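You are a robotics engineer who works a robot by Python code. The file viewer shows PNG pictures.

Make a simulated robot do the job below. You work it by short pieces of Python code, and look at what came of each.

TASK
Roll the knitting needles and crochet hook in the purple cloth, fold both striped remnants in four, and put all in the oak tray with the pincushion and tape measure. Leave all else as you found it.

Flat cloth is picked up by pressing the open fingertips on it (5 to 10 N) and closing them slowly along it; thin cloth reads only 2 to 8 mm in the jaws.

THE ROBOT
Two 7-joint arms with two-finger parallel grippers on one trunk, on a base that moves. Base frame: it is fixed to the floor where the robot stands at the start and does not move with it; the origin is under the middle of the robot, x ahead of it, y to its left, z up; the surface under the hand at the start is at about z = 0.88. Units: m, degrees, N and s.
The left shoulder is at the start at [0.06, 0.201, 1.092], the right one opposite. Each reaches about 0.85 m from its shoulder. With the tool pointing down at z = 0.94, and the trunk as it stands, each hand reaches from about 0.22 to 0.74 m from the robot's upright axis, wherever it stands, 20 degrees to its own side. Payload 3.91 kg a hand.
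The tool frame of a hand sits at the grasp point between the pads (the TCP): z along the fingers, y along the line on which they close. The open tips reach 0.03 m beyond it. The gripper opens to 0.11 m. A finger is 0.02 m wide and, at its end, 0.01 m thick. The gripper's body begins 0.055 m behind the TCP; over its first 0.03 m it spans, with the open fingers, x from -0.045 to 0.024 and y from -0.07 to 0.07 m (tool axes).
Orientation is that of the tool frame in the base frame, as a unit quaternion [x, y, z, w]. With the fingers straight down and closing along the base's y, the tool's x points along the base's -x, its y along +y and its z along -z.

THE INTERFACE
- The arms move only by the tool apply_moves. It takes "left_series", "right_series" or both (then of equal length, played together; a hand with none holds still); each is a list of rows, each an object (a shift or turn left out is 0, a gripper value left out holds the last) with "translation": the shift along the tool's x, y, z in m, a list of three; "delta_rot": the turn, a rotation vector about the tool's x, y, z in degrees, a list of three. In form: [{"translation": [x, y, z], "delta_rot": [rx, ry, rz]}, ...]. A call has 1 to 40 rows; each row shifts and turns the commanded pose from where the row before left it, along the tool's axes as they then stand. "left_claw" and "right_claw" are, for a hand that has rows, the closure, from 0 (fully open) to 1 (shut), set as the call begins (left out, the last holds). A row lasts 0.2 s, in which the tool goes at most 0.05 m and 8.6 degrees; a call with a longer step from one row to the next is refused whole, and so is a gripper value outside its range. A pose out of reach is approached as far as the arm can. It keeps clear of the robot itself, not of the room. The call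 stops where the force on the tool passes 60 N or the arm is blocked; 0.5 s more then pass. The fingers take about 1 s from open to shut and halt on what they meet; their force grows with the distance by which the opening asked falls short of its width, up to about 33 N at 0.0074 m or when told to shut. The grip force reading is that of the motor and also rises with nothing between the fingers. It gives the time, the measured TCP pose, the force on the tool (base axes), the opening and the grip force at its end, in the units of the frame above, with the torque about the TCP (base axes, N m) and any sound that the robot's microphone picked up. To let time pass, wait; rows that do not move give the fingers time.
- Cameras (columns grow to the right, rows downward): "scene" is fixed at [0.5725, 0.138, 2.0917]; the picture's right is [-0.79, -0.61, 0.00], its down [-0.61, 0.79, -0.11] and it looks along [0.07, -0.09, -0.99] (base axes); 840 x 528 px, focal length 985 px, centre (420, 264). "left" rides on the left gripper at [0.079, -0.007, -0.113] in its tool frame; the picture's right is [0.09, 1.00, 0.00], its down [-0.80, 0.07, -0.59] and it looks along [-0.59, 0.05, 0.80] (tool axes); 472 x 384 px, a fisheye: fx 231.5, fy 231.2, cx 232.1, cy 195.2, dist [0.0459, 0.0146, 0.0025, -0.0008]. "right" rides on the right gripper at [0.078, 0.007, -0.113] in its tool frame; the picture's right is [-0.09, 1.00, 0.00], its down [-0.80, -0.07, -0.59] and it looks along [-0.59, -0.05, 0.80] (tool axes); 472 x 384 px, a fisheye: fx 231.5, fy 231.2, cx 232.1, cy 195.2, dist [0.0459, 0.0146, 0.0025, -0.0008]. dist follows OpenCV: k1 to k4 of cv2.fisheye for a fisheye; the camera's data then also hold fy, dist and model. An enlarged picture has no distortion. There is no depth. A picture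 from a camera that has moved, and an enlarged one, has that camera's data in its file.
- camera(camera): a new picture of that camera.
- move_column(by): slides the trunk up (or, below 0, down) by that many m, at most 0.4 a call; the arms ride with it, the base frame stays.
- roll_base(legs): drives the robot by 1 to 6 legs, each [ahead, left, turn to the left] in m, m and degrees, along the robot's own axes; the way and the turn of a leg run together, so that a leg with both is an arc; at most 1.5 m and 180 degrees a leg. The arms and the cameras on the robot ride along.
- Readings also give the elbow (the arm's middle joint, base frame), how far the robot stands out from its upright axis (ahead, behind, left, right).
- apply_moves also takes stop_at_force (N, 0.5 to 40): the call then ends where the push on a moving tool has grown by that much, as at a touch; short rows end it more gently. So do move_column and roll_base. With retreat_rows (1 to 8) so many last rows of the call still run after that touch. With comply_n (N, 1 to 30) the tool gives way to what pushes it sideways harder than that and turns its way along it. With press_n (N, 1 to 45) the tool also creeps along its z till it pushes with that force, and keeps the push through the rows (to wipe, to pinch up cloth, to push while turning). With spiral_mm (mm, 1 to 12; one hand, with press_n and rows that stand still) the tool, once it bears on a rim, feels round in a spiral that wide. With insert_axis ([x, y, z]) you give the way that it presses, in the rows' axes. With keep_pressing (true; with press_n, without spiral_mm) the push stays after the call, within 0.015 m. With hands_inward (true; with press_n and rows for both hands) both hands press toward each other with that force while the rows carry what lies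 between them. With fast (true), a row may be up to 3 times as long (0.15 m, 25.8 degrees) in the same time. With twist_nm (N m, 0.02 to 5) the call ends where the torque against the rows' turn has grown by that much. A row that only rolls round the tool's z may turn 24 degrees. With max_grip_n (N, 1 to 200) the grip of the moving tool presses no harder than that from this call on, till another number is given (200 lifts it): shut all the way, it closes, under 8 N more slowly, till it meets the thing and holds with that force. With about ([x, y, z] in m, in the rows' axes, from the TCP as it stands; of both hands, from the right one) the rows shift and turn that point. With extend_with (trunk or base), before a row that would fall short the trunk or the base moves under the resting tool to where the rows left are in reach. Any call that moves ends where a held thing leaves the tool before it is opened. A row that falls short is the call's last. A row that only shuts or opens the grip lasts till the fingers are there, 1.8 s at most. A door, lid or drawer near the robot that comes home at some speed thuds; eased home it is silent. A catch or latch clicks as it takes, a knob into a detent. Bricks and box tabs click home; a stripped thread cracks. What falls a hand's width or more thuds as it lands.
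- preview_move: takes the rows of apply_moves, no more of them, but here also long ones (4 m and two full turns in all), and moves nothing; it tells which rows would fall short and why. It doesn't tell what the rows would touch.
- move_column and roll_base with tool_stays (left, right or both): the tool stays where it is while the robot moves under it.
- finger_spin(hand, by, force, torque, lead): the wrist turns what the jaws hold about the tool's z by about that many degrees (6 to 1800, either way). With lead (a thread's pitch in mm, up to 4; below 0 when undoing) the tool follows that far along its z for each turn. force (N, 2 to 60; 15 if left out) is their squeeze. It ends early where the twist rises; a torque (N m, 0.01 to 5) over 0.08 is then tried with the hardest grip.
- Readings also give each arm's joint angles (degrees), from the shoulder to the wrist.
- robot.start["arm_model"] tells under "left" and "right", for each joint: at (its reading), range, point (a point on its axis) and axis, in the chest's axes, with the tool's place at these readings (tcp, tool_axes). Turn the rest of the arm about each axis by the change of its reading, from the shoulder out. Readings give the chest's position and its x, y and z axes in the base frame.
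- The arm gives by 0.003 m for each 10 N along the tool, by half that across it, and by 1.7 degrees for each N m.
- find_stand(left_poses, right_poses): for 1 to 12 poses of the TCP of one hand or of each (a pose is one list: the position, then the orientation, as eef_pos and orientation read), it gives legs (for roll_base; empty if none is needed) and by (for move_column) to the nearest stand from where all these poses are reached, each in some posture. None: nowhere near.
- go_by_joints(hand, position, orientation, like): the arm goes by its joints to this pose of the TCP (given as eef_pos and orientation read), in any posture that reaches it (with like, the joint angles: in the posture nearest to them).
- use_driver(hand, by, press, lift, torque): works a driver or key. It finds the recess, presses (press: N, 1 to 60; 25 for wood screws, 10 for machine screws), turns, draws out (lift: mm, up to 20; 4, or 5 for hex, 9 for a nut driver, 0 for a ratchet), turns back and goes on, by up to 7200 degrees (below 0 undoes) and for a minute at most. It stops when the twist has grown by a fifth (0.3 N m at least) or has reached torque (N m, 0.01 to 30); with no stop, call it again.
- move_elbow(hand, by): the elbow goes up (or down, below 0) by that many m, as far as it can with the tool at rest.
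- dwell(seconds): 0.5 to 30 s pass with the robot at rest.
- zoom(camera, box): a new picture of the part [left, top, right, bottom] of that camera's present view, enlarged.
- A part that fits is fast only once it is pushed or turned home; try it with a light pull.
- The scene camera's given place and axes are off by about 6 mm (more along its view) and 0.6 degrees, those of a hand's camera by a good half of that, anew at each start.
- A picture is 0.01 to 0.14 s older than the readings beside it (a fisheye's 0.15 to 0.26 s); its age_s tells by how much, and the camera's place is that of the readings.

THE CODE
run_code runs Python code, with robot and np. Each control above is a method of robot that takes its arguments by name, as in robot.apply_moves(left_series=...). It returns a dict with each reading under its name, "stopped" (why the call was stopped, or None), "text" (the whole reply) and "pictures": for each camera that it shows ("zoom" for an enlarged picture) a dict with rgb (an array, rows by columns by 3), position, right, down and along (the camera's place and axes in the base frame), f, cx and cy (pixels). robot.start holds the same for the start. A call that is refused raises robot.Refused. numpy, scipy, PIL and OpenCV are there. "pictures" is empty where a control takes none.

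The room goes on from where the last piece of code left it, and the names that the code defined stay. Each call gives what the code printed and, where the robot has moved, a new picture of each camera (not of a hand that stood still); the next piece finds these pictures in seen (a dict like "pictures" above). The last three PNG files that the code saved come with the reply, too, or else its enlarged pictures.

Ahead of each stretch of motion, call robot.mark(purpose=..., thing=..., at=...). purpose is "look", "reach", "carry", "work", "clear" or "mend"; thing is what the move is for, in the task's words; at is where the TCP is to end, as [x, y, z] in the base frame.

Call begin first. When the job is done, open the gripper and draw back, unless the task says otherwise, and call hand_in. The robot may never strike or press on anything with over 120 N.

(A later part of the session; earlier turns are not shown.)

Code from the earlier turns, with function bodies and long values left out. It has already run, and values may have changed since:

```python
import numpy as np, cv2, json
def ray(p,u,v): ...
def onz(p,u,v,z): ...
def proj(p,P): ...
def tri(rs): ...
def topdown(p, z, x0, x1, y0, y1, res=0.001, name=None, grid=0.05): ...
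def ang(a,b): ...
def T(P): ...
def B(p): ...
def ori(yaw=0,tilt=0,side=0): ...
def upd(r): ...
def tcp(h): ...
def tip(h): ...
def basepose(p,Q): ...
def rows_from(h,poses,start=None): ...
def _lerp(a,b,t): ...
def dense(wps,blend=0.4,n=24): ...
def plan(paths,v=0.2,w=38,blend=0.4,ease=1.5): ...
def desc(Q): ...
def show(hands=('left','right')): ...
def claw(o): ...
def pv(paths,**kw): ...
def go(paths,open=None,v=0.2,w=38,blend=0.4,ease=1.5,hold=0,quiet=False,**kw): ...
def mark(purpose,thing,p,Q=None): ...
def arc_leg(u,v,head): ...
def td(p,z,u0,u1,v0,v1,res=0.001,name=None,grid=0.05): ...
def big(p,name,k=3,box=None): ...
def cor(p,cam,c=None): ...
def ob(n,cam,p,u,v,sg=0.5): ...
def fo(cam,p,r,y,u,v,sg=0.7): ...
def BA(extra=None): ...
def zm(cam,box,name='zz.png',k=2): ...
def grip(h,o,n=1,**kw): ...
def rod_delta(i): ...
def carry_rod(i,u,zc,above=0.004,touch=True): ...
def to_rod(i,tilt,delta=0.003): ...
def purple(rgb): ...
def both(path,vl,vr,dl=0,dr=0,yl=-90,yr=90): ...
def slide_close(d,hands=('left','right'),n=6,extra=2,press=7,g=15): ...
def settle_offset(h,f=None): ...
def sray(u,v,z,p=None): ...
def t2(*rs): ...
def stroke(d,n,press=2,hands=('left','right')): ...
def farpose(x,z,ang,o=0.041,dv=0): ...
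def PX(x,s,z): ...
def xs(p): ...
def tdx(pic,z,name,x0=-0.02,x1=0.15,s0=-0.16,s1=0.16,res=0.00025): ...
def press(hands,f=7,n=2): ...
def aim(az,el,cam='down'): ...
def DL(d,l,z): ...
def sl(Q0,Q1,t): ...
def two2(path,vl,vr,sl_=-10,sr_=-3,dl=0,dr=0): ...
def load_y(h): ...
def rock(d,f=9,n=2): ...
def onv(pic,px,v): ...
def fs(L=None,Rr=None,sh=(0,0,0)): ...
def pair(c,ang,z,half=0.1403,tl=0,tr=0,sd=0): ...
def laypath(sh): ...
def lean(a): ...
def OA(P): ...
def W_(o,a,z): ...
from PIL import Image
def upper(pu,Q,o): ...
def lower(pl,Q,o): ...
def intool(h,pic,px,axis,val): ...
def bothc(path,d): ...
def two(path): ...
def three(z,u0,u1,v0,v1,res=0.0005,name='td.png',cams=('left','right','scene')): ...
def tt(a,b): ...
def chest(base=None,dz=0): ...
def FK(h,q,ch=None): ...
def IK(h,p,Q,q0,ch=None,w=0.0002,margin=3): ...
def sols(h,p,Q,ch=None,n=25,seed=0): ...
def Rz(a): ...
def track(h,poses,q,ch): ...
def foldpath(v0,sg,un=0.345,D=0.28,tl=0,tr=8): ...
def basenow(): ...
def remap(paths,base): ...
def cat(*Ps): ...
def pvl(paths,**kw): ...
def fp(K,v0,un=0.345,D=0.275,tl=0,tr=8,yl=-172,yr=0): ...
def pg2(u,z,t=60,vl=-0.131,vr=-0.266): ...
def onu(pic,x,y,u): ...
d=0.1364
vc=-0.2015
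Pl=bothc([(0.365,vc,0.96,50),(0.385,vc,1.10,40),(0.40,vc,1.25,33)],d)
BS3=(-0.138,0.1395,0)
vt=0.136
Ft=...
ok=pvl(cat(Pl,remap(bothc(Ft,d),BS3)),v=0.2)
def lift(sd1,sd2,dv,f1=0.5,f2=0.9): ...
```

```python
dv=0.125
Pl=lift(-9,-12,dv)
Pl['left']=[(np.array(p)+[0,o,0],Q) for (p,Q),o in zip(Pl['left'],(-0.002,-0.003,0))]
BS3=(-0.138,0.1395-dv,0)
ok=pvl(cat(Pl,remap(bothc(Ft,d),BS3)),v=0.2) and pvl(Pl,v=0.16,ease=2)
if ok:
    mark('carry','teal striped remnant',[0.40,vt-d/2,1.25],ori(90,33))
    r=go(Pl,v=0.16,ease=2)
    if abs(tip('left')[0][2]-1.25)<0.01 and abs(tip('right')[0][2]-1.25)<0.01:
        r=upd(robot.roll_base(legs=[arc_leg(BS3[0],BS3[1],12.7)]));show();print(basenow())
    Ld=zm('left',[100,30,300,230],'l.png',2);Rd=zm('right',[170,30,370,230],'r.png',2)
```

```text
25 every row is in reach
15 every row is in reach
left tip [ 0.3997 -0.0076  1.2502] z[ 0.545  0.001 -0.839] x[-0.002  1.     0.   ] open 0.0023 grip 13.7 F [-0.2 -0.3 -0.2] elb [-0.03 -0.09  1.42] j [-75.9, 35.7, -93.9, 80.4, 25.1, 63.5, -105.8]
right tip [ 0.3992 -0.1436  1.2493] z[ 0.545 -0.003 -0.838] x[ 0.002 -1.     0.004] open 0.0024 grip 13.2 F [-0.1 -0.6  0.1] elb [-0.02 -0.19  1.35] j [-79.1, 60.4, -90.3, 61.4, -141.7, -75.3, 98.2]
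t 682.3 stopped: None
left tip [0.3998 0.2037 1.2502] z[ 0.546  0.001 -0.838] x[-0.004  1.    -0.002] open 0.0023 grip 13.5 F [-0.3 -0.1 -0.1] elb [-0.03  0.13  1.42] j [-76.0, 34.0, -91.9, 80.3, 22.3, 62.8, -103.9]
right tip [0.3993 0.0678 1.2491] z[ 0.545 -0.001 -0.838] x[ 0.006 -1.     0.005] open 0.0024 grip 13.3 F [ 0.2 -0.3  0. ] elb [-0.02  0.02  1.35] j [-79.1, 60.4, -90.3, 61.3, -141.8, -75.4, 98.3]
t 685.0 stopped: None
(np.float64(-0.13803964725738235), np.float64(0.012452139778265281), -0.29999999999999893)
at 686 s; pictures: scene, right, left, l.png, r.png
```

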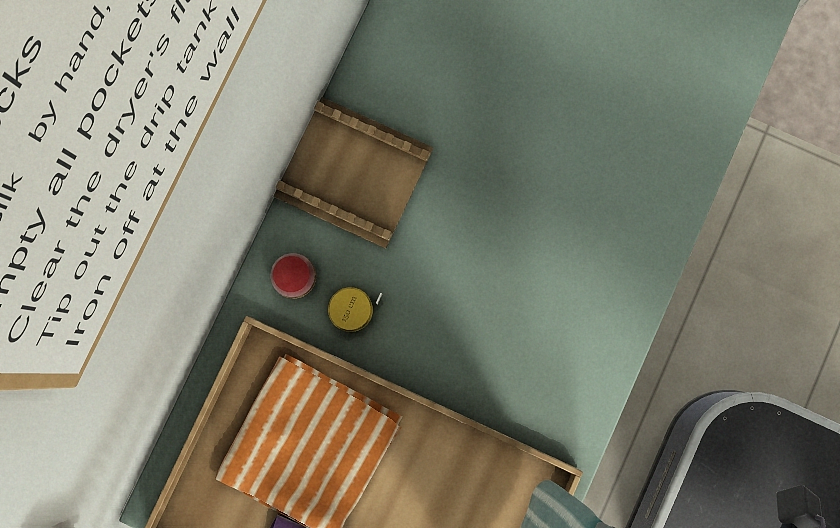

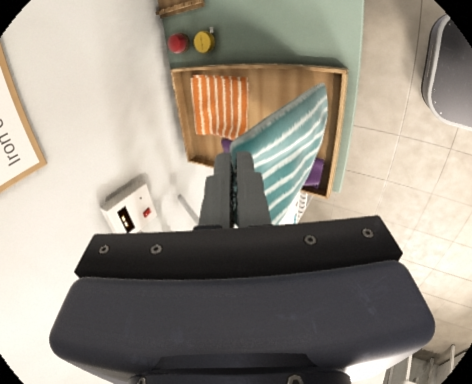

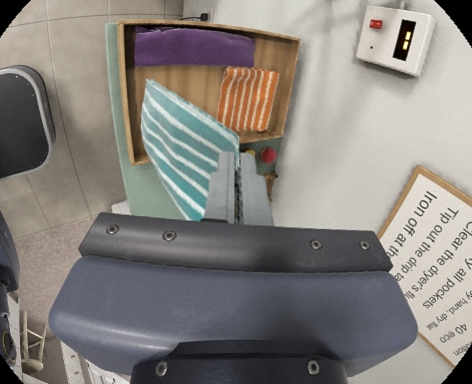

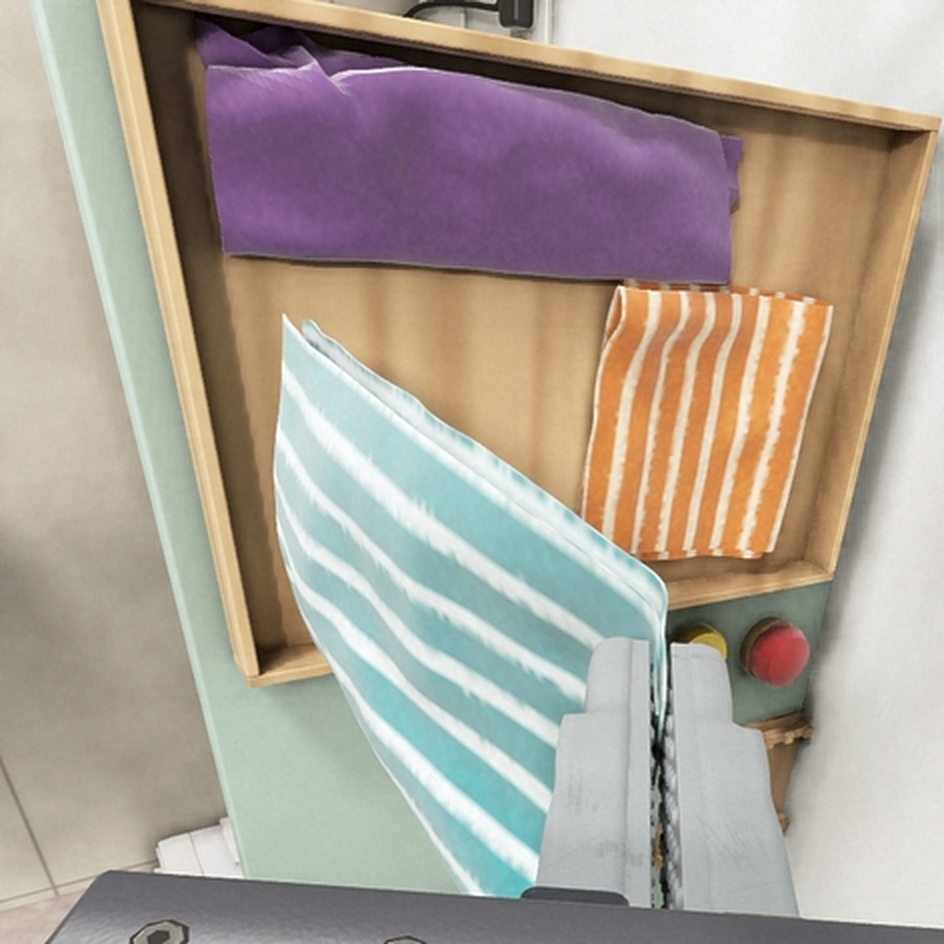

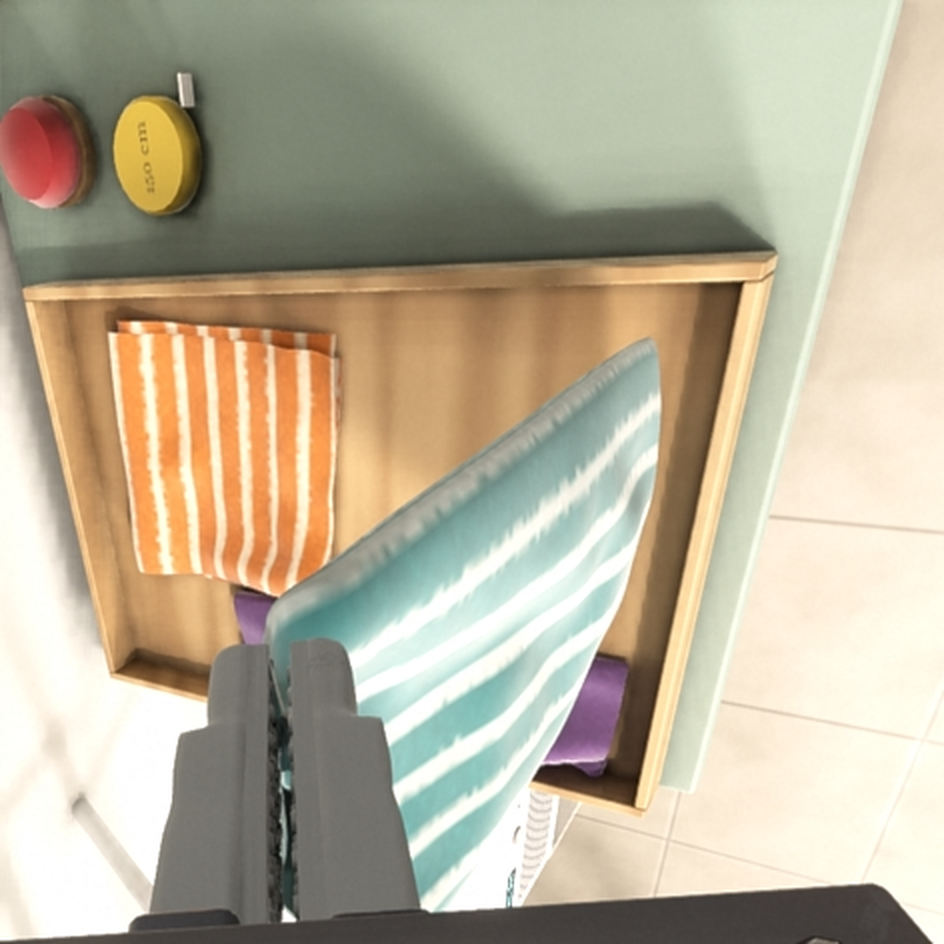

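```python
Ld=zm('left',[100,30,300,230],'l.png',1);Rd=zm('right',[170,30,370,230],'r.png',1)
for px in [(283,314),(306,321),(274,480),(300,610)]: print('L',T(onz(cor(Ld,'left'),px[0]/2,px[1]/2,0.94)))
for px in [(652,340),(660,420),(640,540)]: print('R',T(onz(cor(Rd,'right'),px[0]/2,px[1]/2,0.94)))
pvl(bothc(Ft,d),v=0.12)
```

```text
L [0.4149 0.217  0.94  ]
L [0.424  0.2145 0.94  ]
L [0.4009 0.1492 0.94  ]
L [0.4038 0.0841 0.94  ]
R [0.4077 0.062  0.94  ]
R [0.3988 0.0934 0.94  ]
R [0.3981 0.1475 0.94  ]
25 every row is in reach
at 686 s; pictures: scene, l.png, r.png
```

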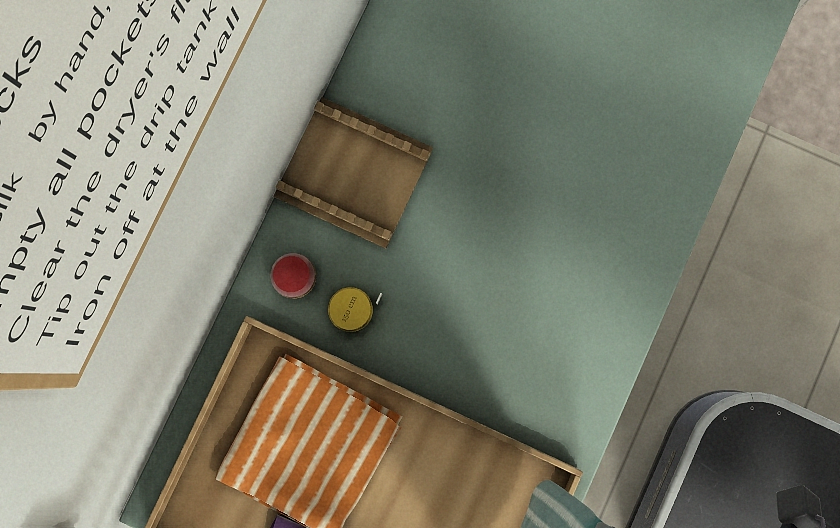

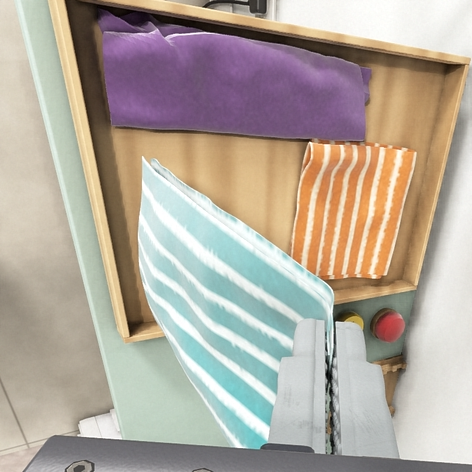

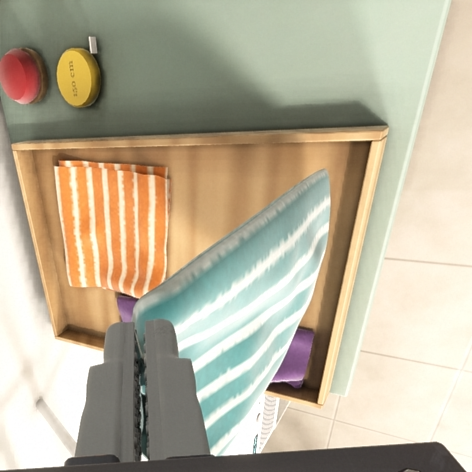

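```python
vt=0.134
mark('work','teal striped remnant',[0.615,vt-d/2,0.99],ori(90,33))
P=bothc([(0.398,vt,1.204,33),(0.46,vt,1.172,33),(0.505,vt,1.135,33)],d)
r=go(P,v=0.1,hold=1)
Ld=zm('left',[60,30,300,230],'l.png',2);Rd=zm('right',[170,30,410,230],'r.png',2)
```

```text
left tip [0.5051 0.2015 1.1345] z[ 0.545  0.001 -0.839] x[-0.002  1.     0.   ] open 0.0023 grip 13.1 F [-0.3 -0.  -0.1] elb [0.07 0.13 1.38] j [-48.9, 44.1, -68.7, 76.0, 30.8, 48.7, -108.0]
right tip [0.5048 0.0652 1.135 ] z[ 0.542 -0.001 -0.84 ] x[-0.007 -1.    -0.003] open 0.0024 grip 13.7 F [-0.6 -0.6  0.5] elb [0.07 0.04 1.3 ] j [-62.8, 70.5, -81.9, 56.0, -133.9, -63.9, 96.3]
t 688.2 stopped: None
at 689 s; pictures: scene, right, left, l.png, r.png
```

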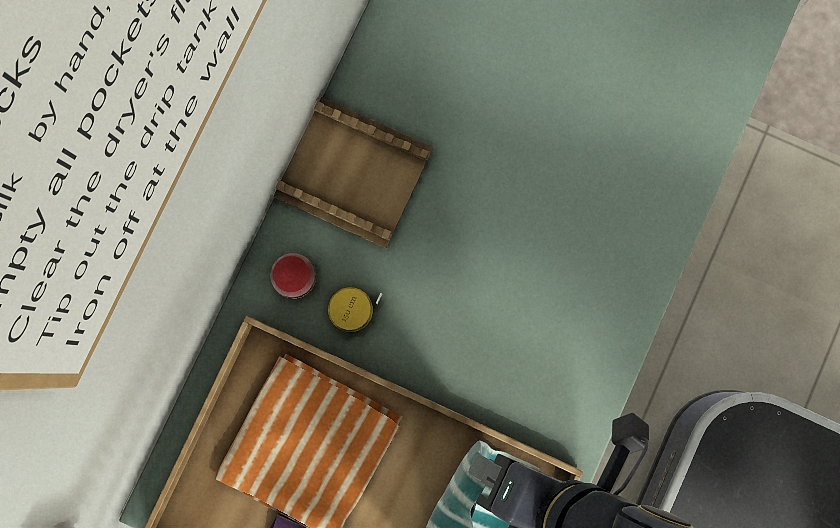

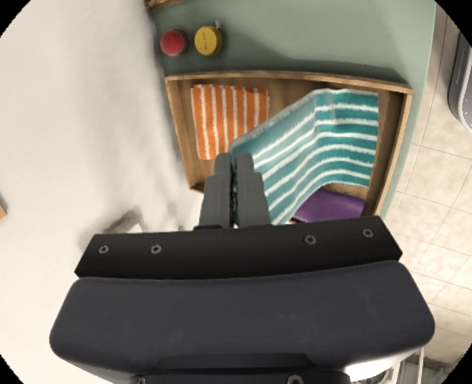

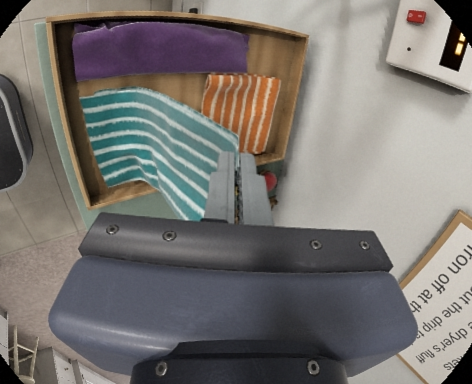

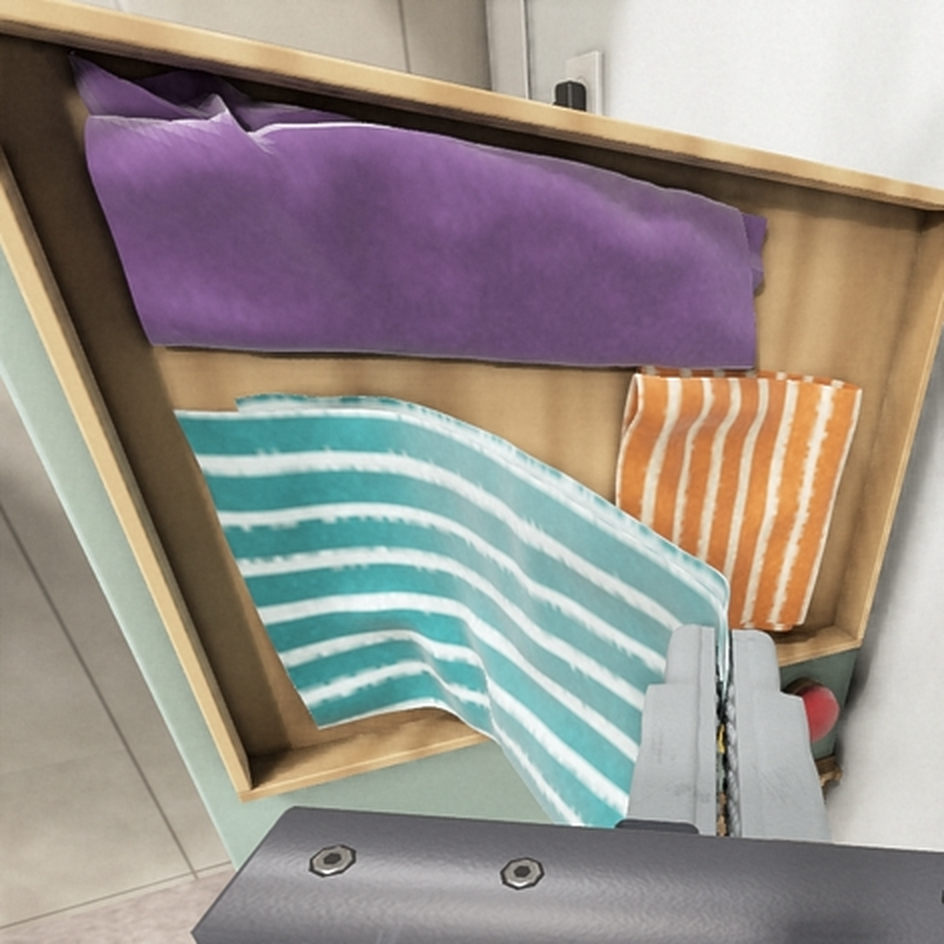

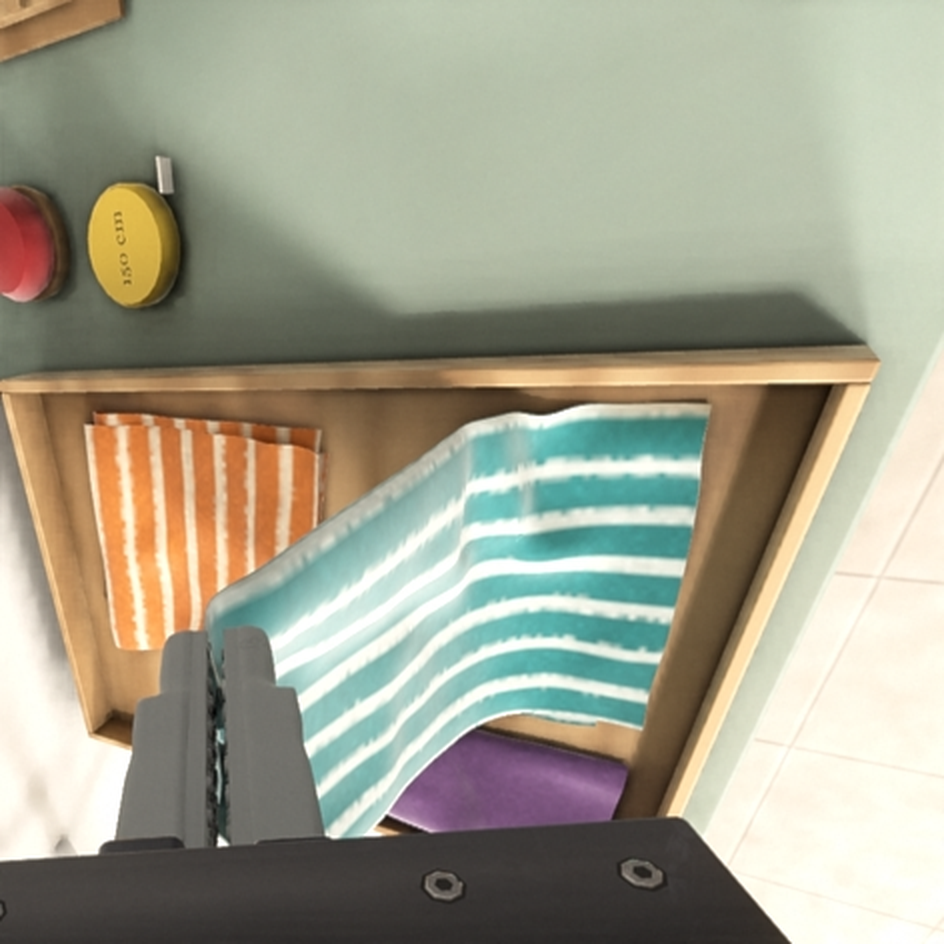

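```python
l=cor(Ld,'left');rr=cor(Rd,'right')
for k,a,b in [('inner L',(174,411),(642,729)),('outer L',(237,398),(597,724)),('fold R',(320,728),(710,404))]:
    print(k,t2(ray(l,a[0]/2,a[1]/2),ray(rr,b[0]/2,b[1]/2)),T(onz(l,a[0]/2,a[1]/2,0.891)))
```

```text
inner L (array([0.4029, 0.2113, 0.8919]), [0.0011, 0.0011]) [0.4039 0.2112 0.891 ]
outer L (array([0.4247, 0.2155, 0.8899]), [0.0019, 0.0019]) [0.4265 0.2158 0.891 ]
fold R (array([0.4195, 0.0536, 0.8937]), [0.0009, 0.0009]) [0.4204 0.0519 0.891 ]
at 689 s; pictures: none, as the robot has not moved
```

```python
P=bothc([(0.533,vt,1.134,33),(0.572,vt,1.09,33),(0.61,vt,1.03,33),(0.622,vt,0.995,33)],d)
if pvl(cat(P,bothc([(0.52,vt,0.96,33),(0.44,vt,0.905,33)],d)),v=0.1):
    r=go(P,v=0.1,hold=1)
    three(0.891,0.36,0.66,0.02,0.28)
```

```text
21 every row is in reach
left tip [0.6218 0.2017 0.9954] z[ 0.545  0.001 -0.839] x[-0.002  1.     0.   ] open 0.0023 grip 13.9 F [-0.4 -0.2  0.1] elb [0.2  0.14 1.27] j [-25.8, 64.7, -55.3, 54.3, 39.1, 43.0, -107.8]
right tip [0.623  0.066  0.9951] z[ 0.549 -0.001 -0.836] x[ 0.003 -1.     0.004] open 0.0024 grip 13.6 F [-0.5 -0.8  0.1] elb [ 0.19 -0.    1.18] j [-38.1, 86.9, -78.3, 26.0, -129.6, -59.5, 104.6]
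t 691.6 stopped: None
at 692 s; pictures: scene, right, left, td.png
```

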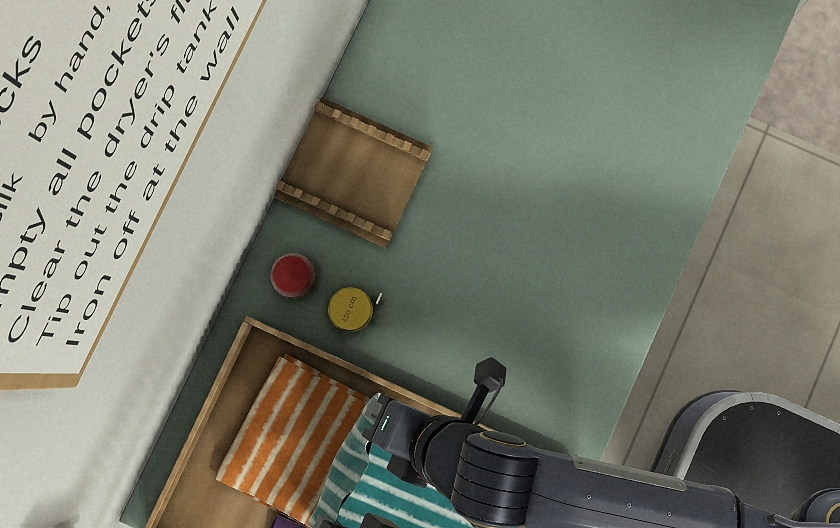

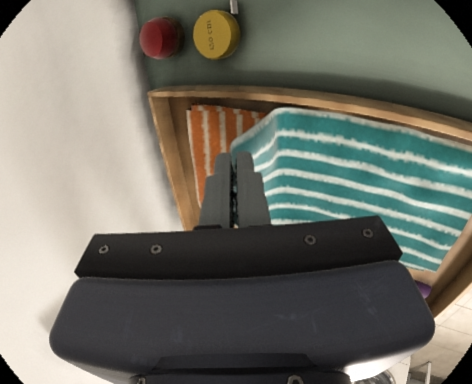

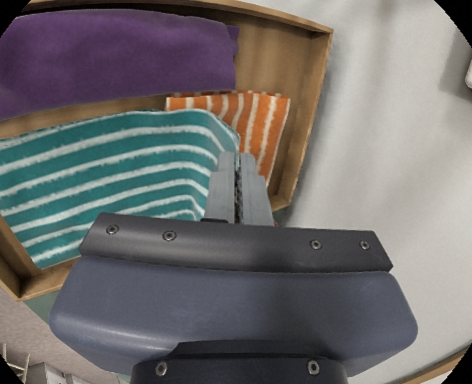

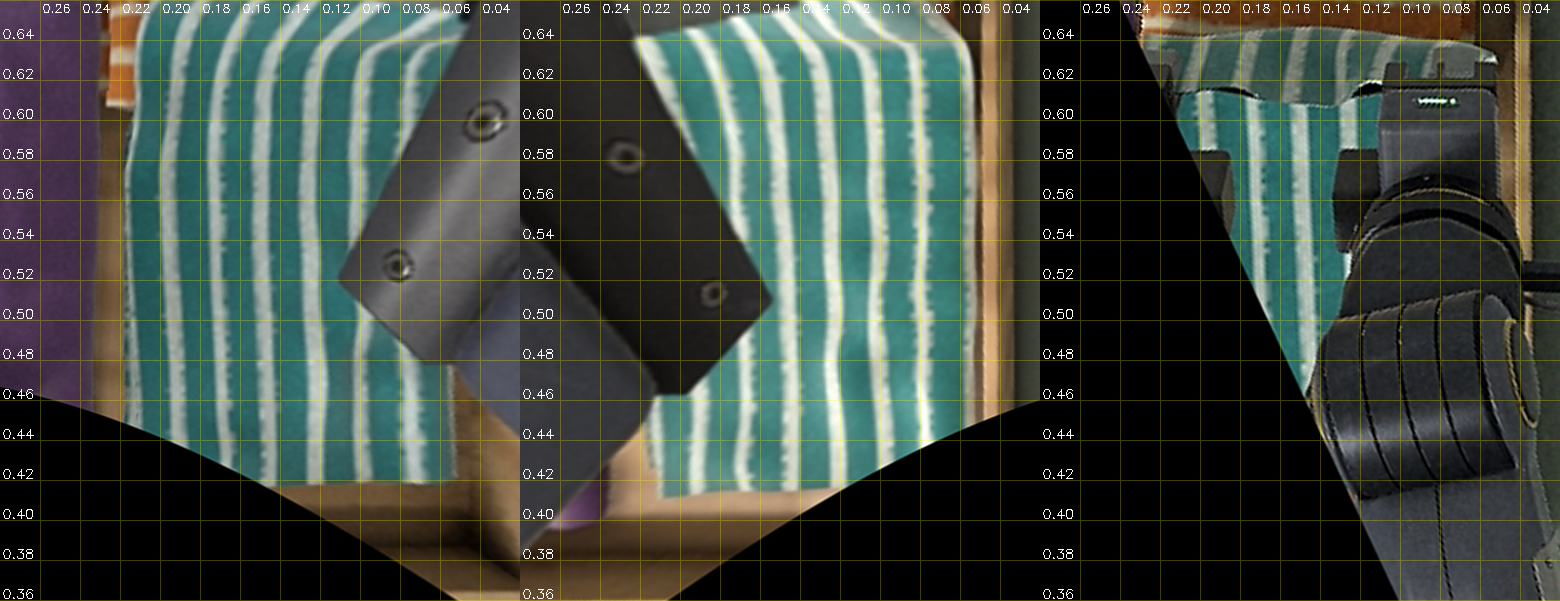

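```python
vt=0.1345
P=bothc([(0.56,vt,0.972,35),(0.495,vt,0.95,36),(0.447,vt,0.916,36)],d)
if pvl(P,v=0.1):
    mark('work','teal striped remnant',[0.443,vt-d/2,0.906],ori(90,36))
    r=go(P,v=0.1,hold=2)
    three(0.893,0.36,0.66,0.02,0.28)
    Ld=zm('left',[130,80,330,240],'l.png',2);Rd=zm('right',[140,80,340,240],'r.png',2)
```

```text
12 every row is in reach
left tip [0.4465 0.2041 0.9156] z[ 0.584  0.003 -0.812] x[0.003 1.    0.005] open 0.0023 grip 13.6 F [-0.  -0.2  0.1] elb [0.13 0.2  1.36] j [-25.6, 42.6, -31.6, 107.1, 23.3, -0.6, -112.2]
right tip [0.4456 0.0654 0.9169] z[ 0.587  0.003 -0.81 ] x[-0.001 -1.    -0.005] open 0.0024 grip 13.7 F [-0.1 -0.4  0.2] elb [0.03 0.08 1.26] j [-70.5, 80.2, -64.3, 89.2, -117.9, -25.9, 82.1]
t 695.4 stopped: None
at 696 s; pictures: scene, right, left, td.png, l.png, r.png
```

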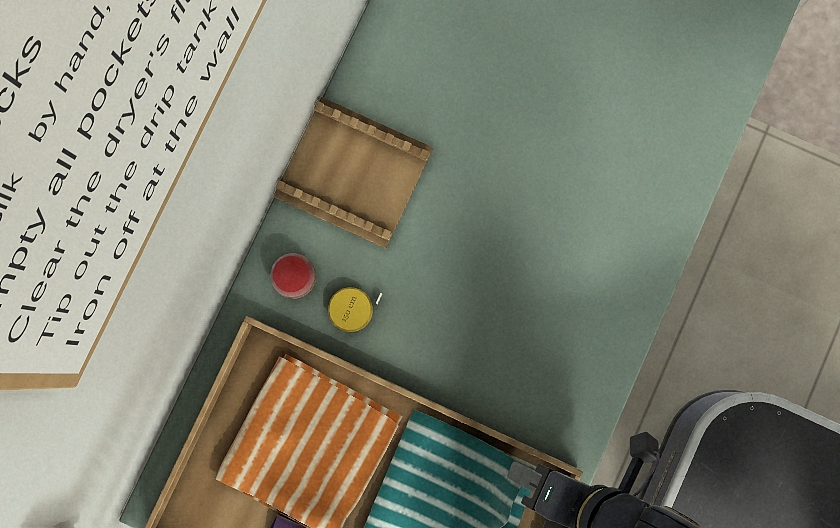

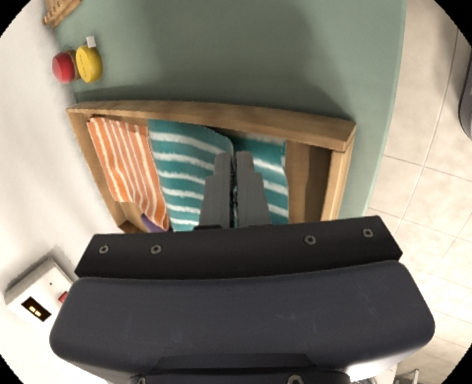

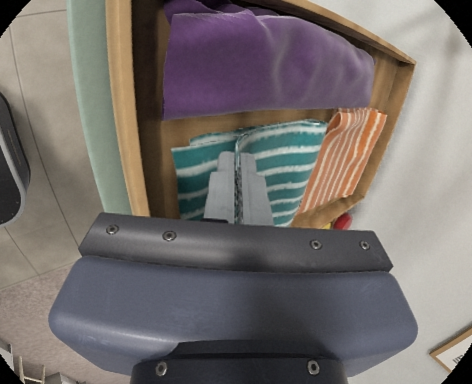

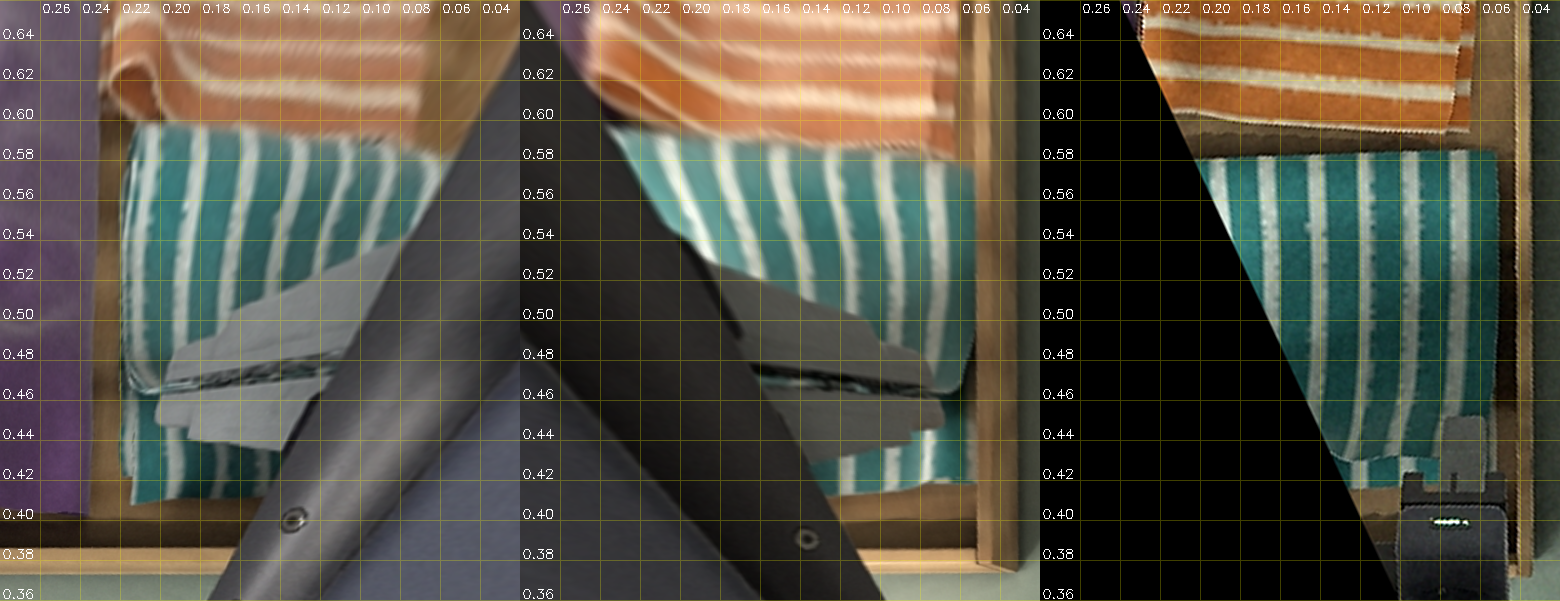

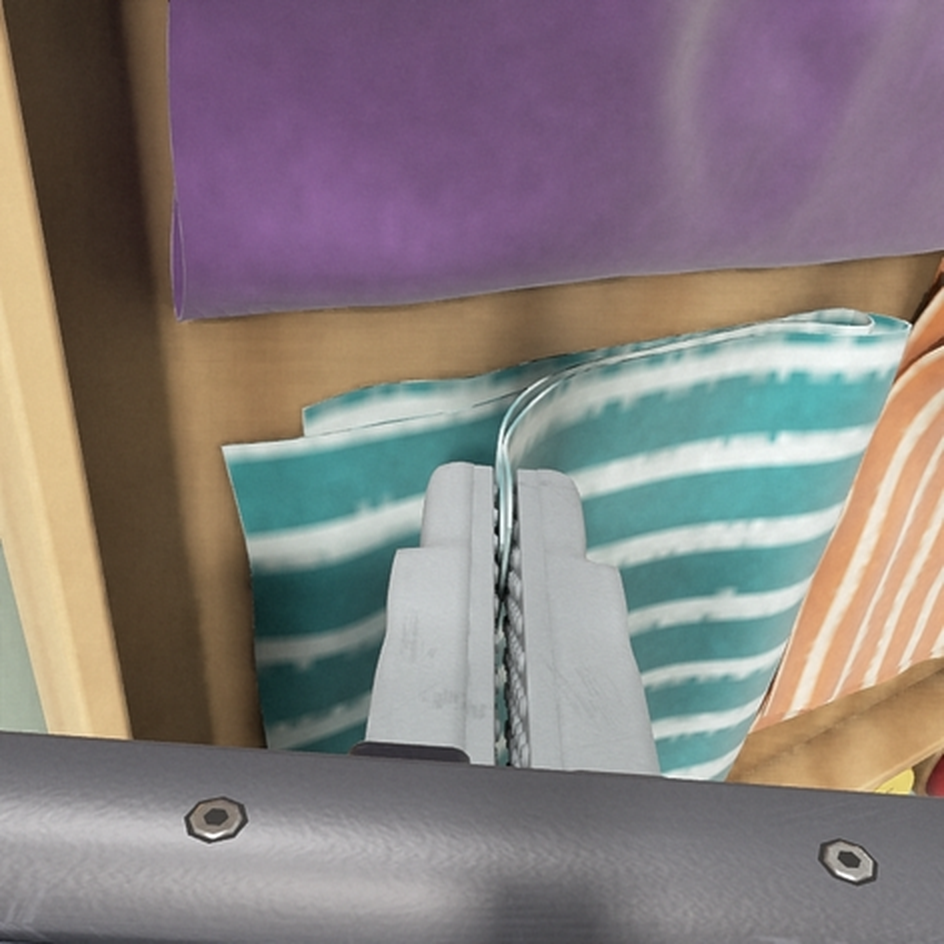

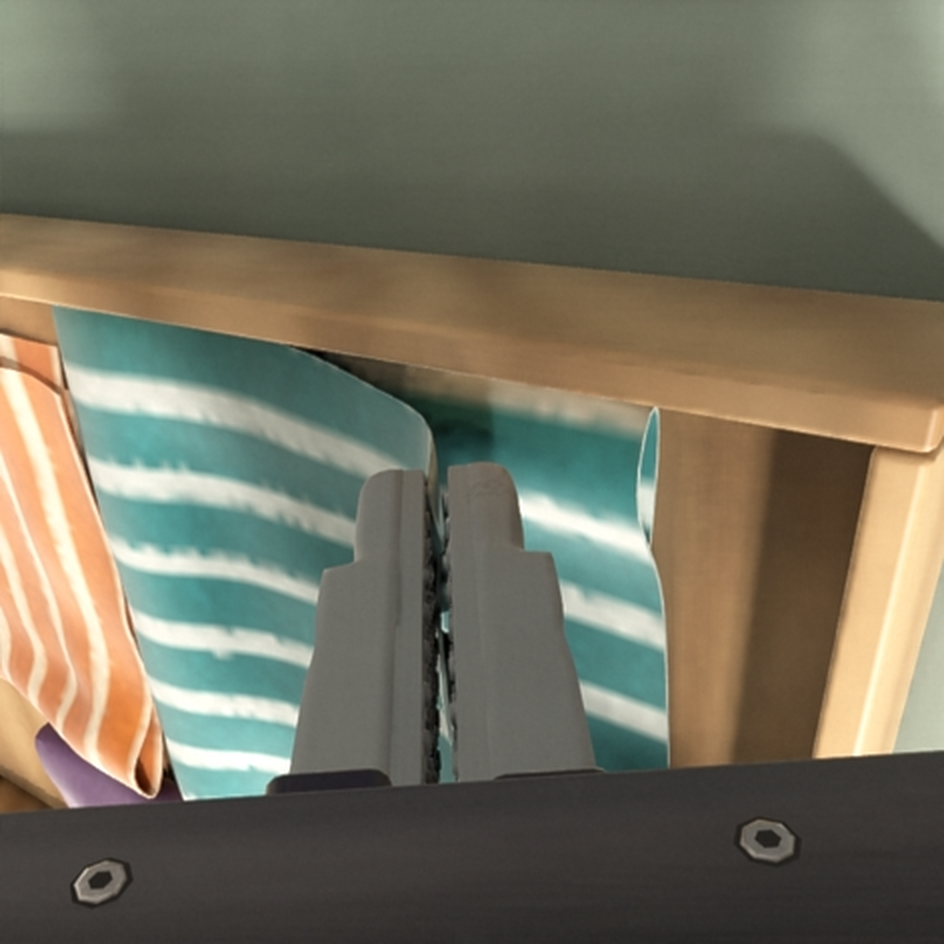

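```python
P=bothc([(0.4415,vt,0.907,36)],d);P2=bothc([(0.424,vt,0.923,36),(0.40,vt,0.965,34)],d)
if pvl(cat(P,P2),v=0.08):
    r=go(P,v=0.05,quiet=True)
    mark('clear','teal striped remnant',[0.40,vt-d/2,0.965],ori(90,34))
    a={'left_series':[dict(translation=[0,0,0])]*2,'right_series':[dict(translation=[0,0,0])]*2,'left_claw':claw(0.014),'right_claw':claw(0.014)}
    r=upd(robot.apply_moves(**a,max_grip_n=30));show()
    r=go(P2,v=0.08,hold=2)
    three(0.895,0.36,0.66,0.02,0.28)
    Ld=zm('left',[170,70,370,230],'l.png',2);Rd=zm('right',[100,70,300,230],'r.png',2)
```

```text
7 every row is in reach
left tip [0.442  0.2022 0.9072] z[ 0.589 -0.004 -0.808] x[ 0.003  1.    -0.003] open 0.0143 grip 0.1 F [-0.2 -0.3  0.1] elb [0.13 0.21 1.36] j [-23.4, 42.7, -28.9, 108.4, 22.6, -3.3, -112.2]
right tip [0.4418 0.0671 0.9068] z[ 0.585 -0.    -0.811] x[-0.001 -1.    -0.   ] open 0.0144 grip 0.0 F [ 0.1 -0.3  0.5] elb [0.03 0.09 1.25] j [-70.6, 80.9, -63.2, 89.8, -117.0, -24.6, 81.7]
t 697.7 stopped: None
left tip [0.4002 0.2026 0.9652] z[ 0.559 -0.003 -0.829] x[-0.002  1.    -0.005] open 0.0143 grip 0.1 F [-0.2 -0.3 -0.2] elb [0.07 0.19 1.4 ] j [-40.6, 34.2, -45.3, 114.4, 22.7, 6.6, -109.8]
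right tip [0.4    0.0664 0.965 ] z[ 0.564  0.002 -0.825] x[ 0.004 -1.     0.   ] open 0.0144 grip 0.1 F [-0.2 -0.4  0. ] elb [-0.02  0.08  1.29] j [-79.3, 74.5, -68.9, 96.0, -123.0, -31.3, 85.2]
t 699.4 stopped: None
at 699 s; pictures: scene, right, left, td.png, l.png, r.png
```

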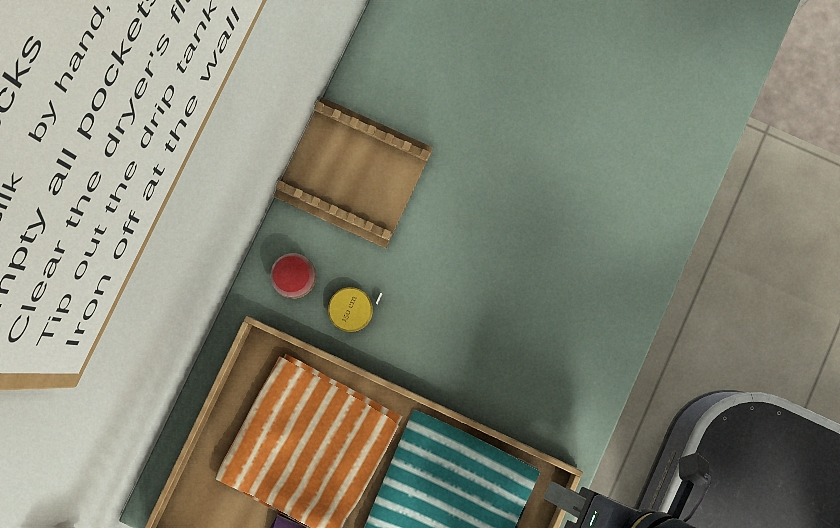

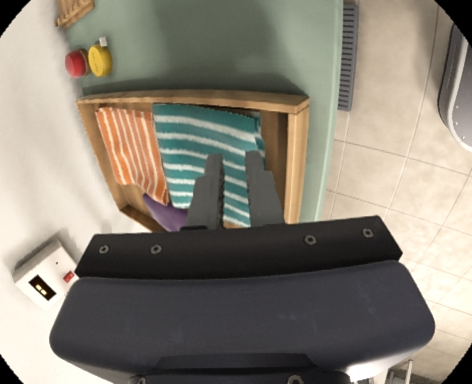

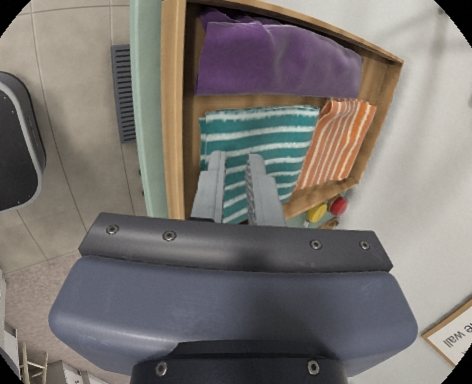

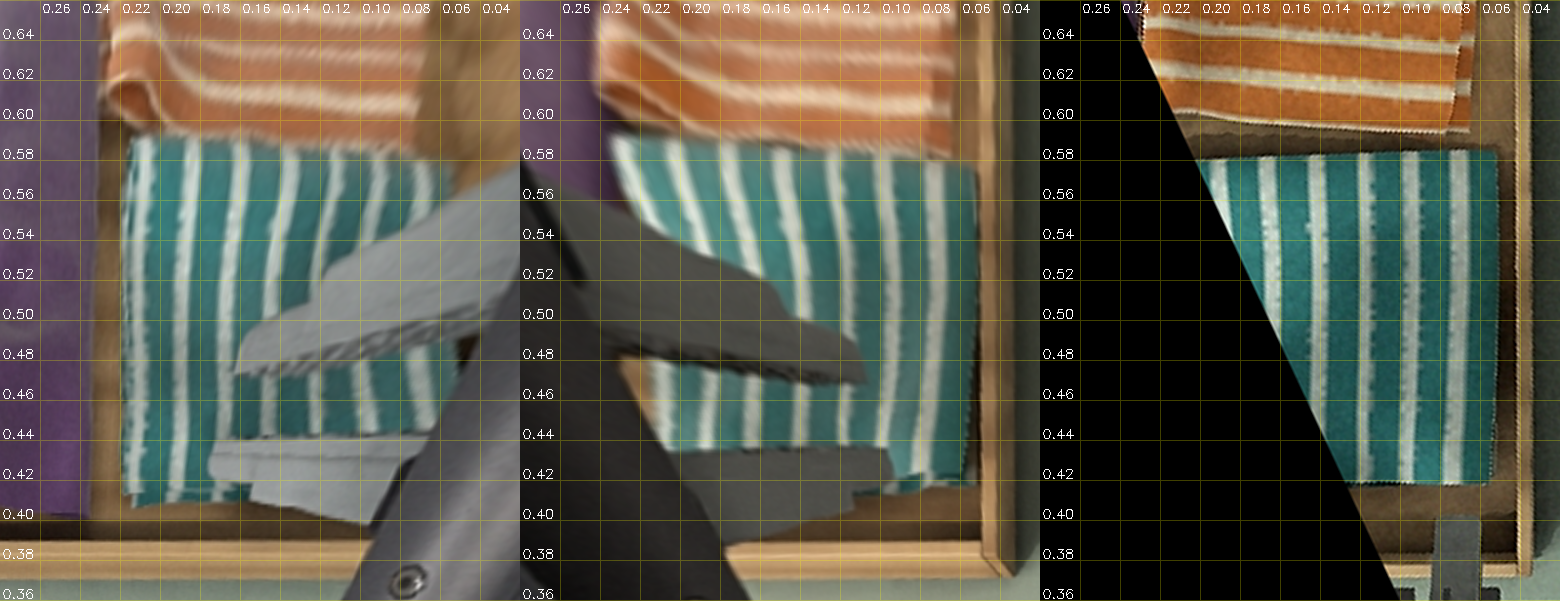

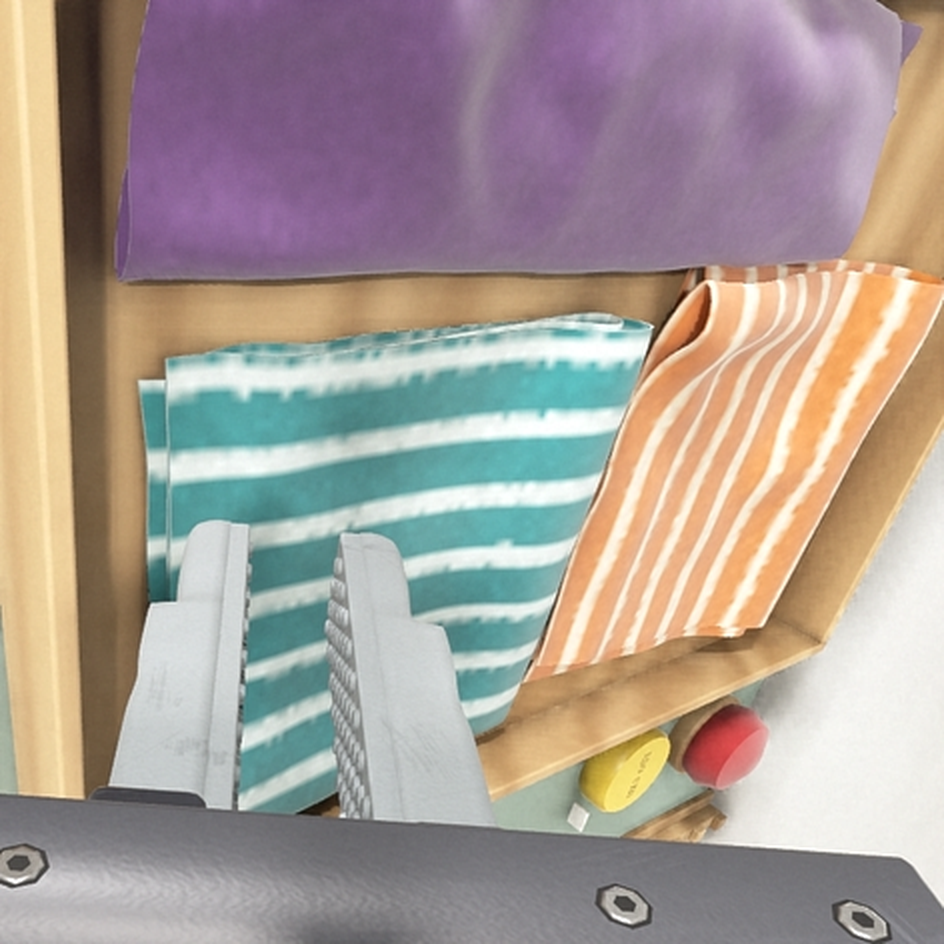

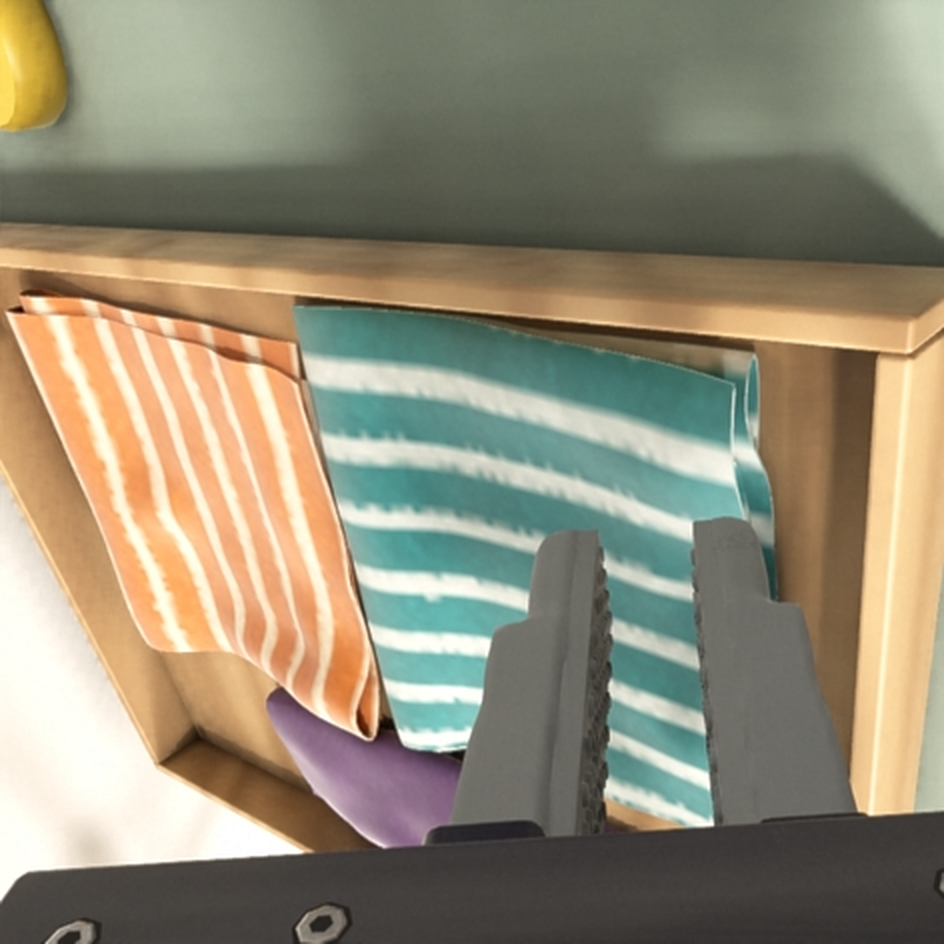

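```python
Sp=zm('scene',[255,240,400,345],'s2.png',1)
a=td(cor(Sp,'scene'),0.90,0.66,0.83,-0.08,0.03,0.0002,grid=0.01);Image.fromarray(a).save('td.png')
BS4=(0.105,0.03,0)
Ql=tip('left')[1];Qr=tip('right')[1]
G=remap({'left':[([0.757,-0.03,0.975],ori(0,20))],'right':[([0.47,-0.24,1.03],ori(90,15))]},BS4);print(G)
P={'left':[([0.44,0.15,1.01],sl(Ql,G['left'][0][1],0.4))]+G['left'],'right':[([0.33,-0.08,1.01],sl(Qr,G['right'][0][1],0.5))]+G['right']}
pvl(P,v=0.2)
T2=remap({'left':[([0.785,-0.032,0.89],ori(0,20)),([0.775,0.0,0.98],ori(0,20)),([0.765,0.27,0.98],ori(0,20)),([0.771,0.27,0.90],ori(0,20))],'right':[([0.47,-0.24,1.03],ori(90,15))]*4},BS4)
pvl(cat(P,T2),v=0.24)
```

```text
{'left': [(array([ 0.5136, -0.0512,  0.975 ]), Rotation.from_matrix(array([[-0.9397,  0.0052,  0.342 ],
                            [ 0.0049,  1.    , -0.0018],
                            [-0.342 ,  0.    , -0.9397]])))], 'right': [(array([ 0.2255, -0.2597,  1.03  ]), Rotation.from_matrix(array([[-0.0052, -0.9659,  0.2588],
                            [-1.    ,  0.0051, -0.0014],
                            [ 0.    , -0.2588, -0.9659]])))]}
14 every row is in reach
23 every row is in reach
at 699 s; pictures: scene, s2.png, td.png
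```

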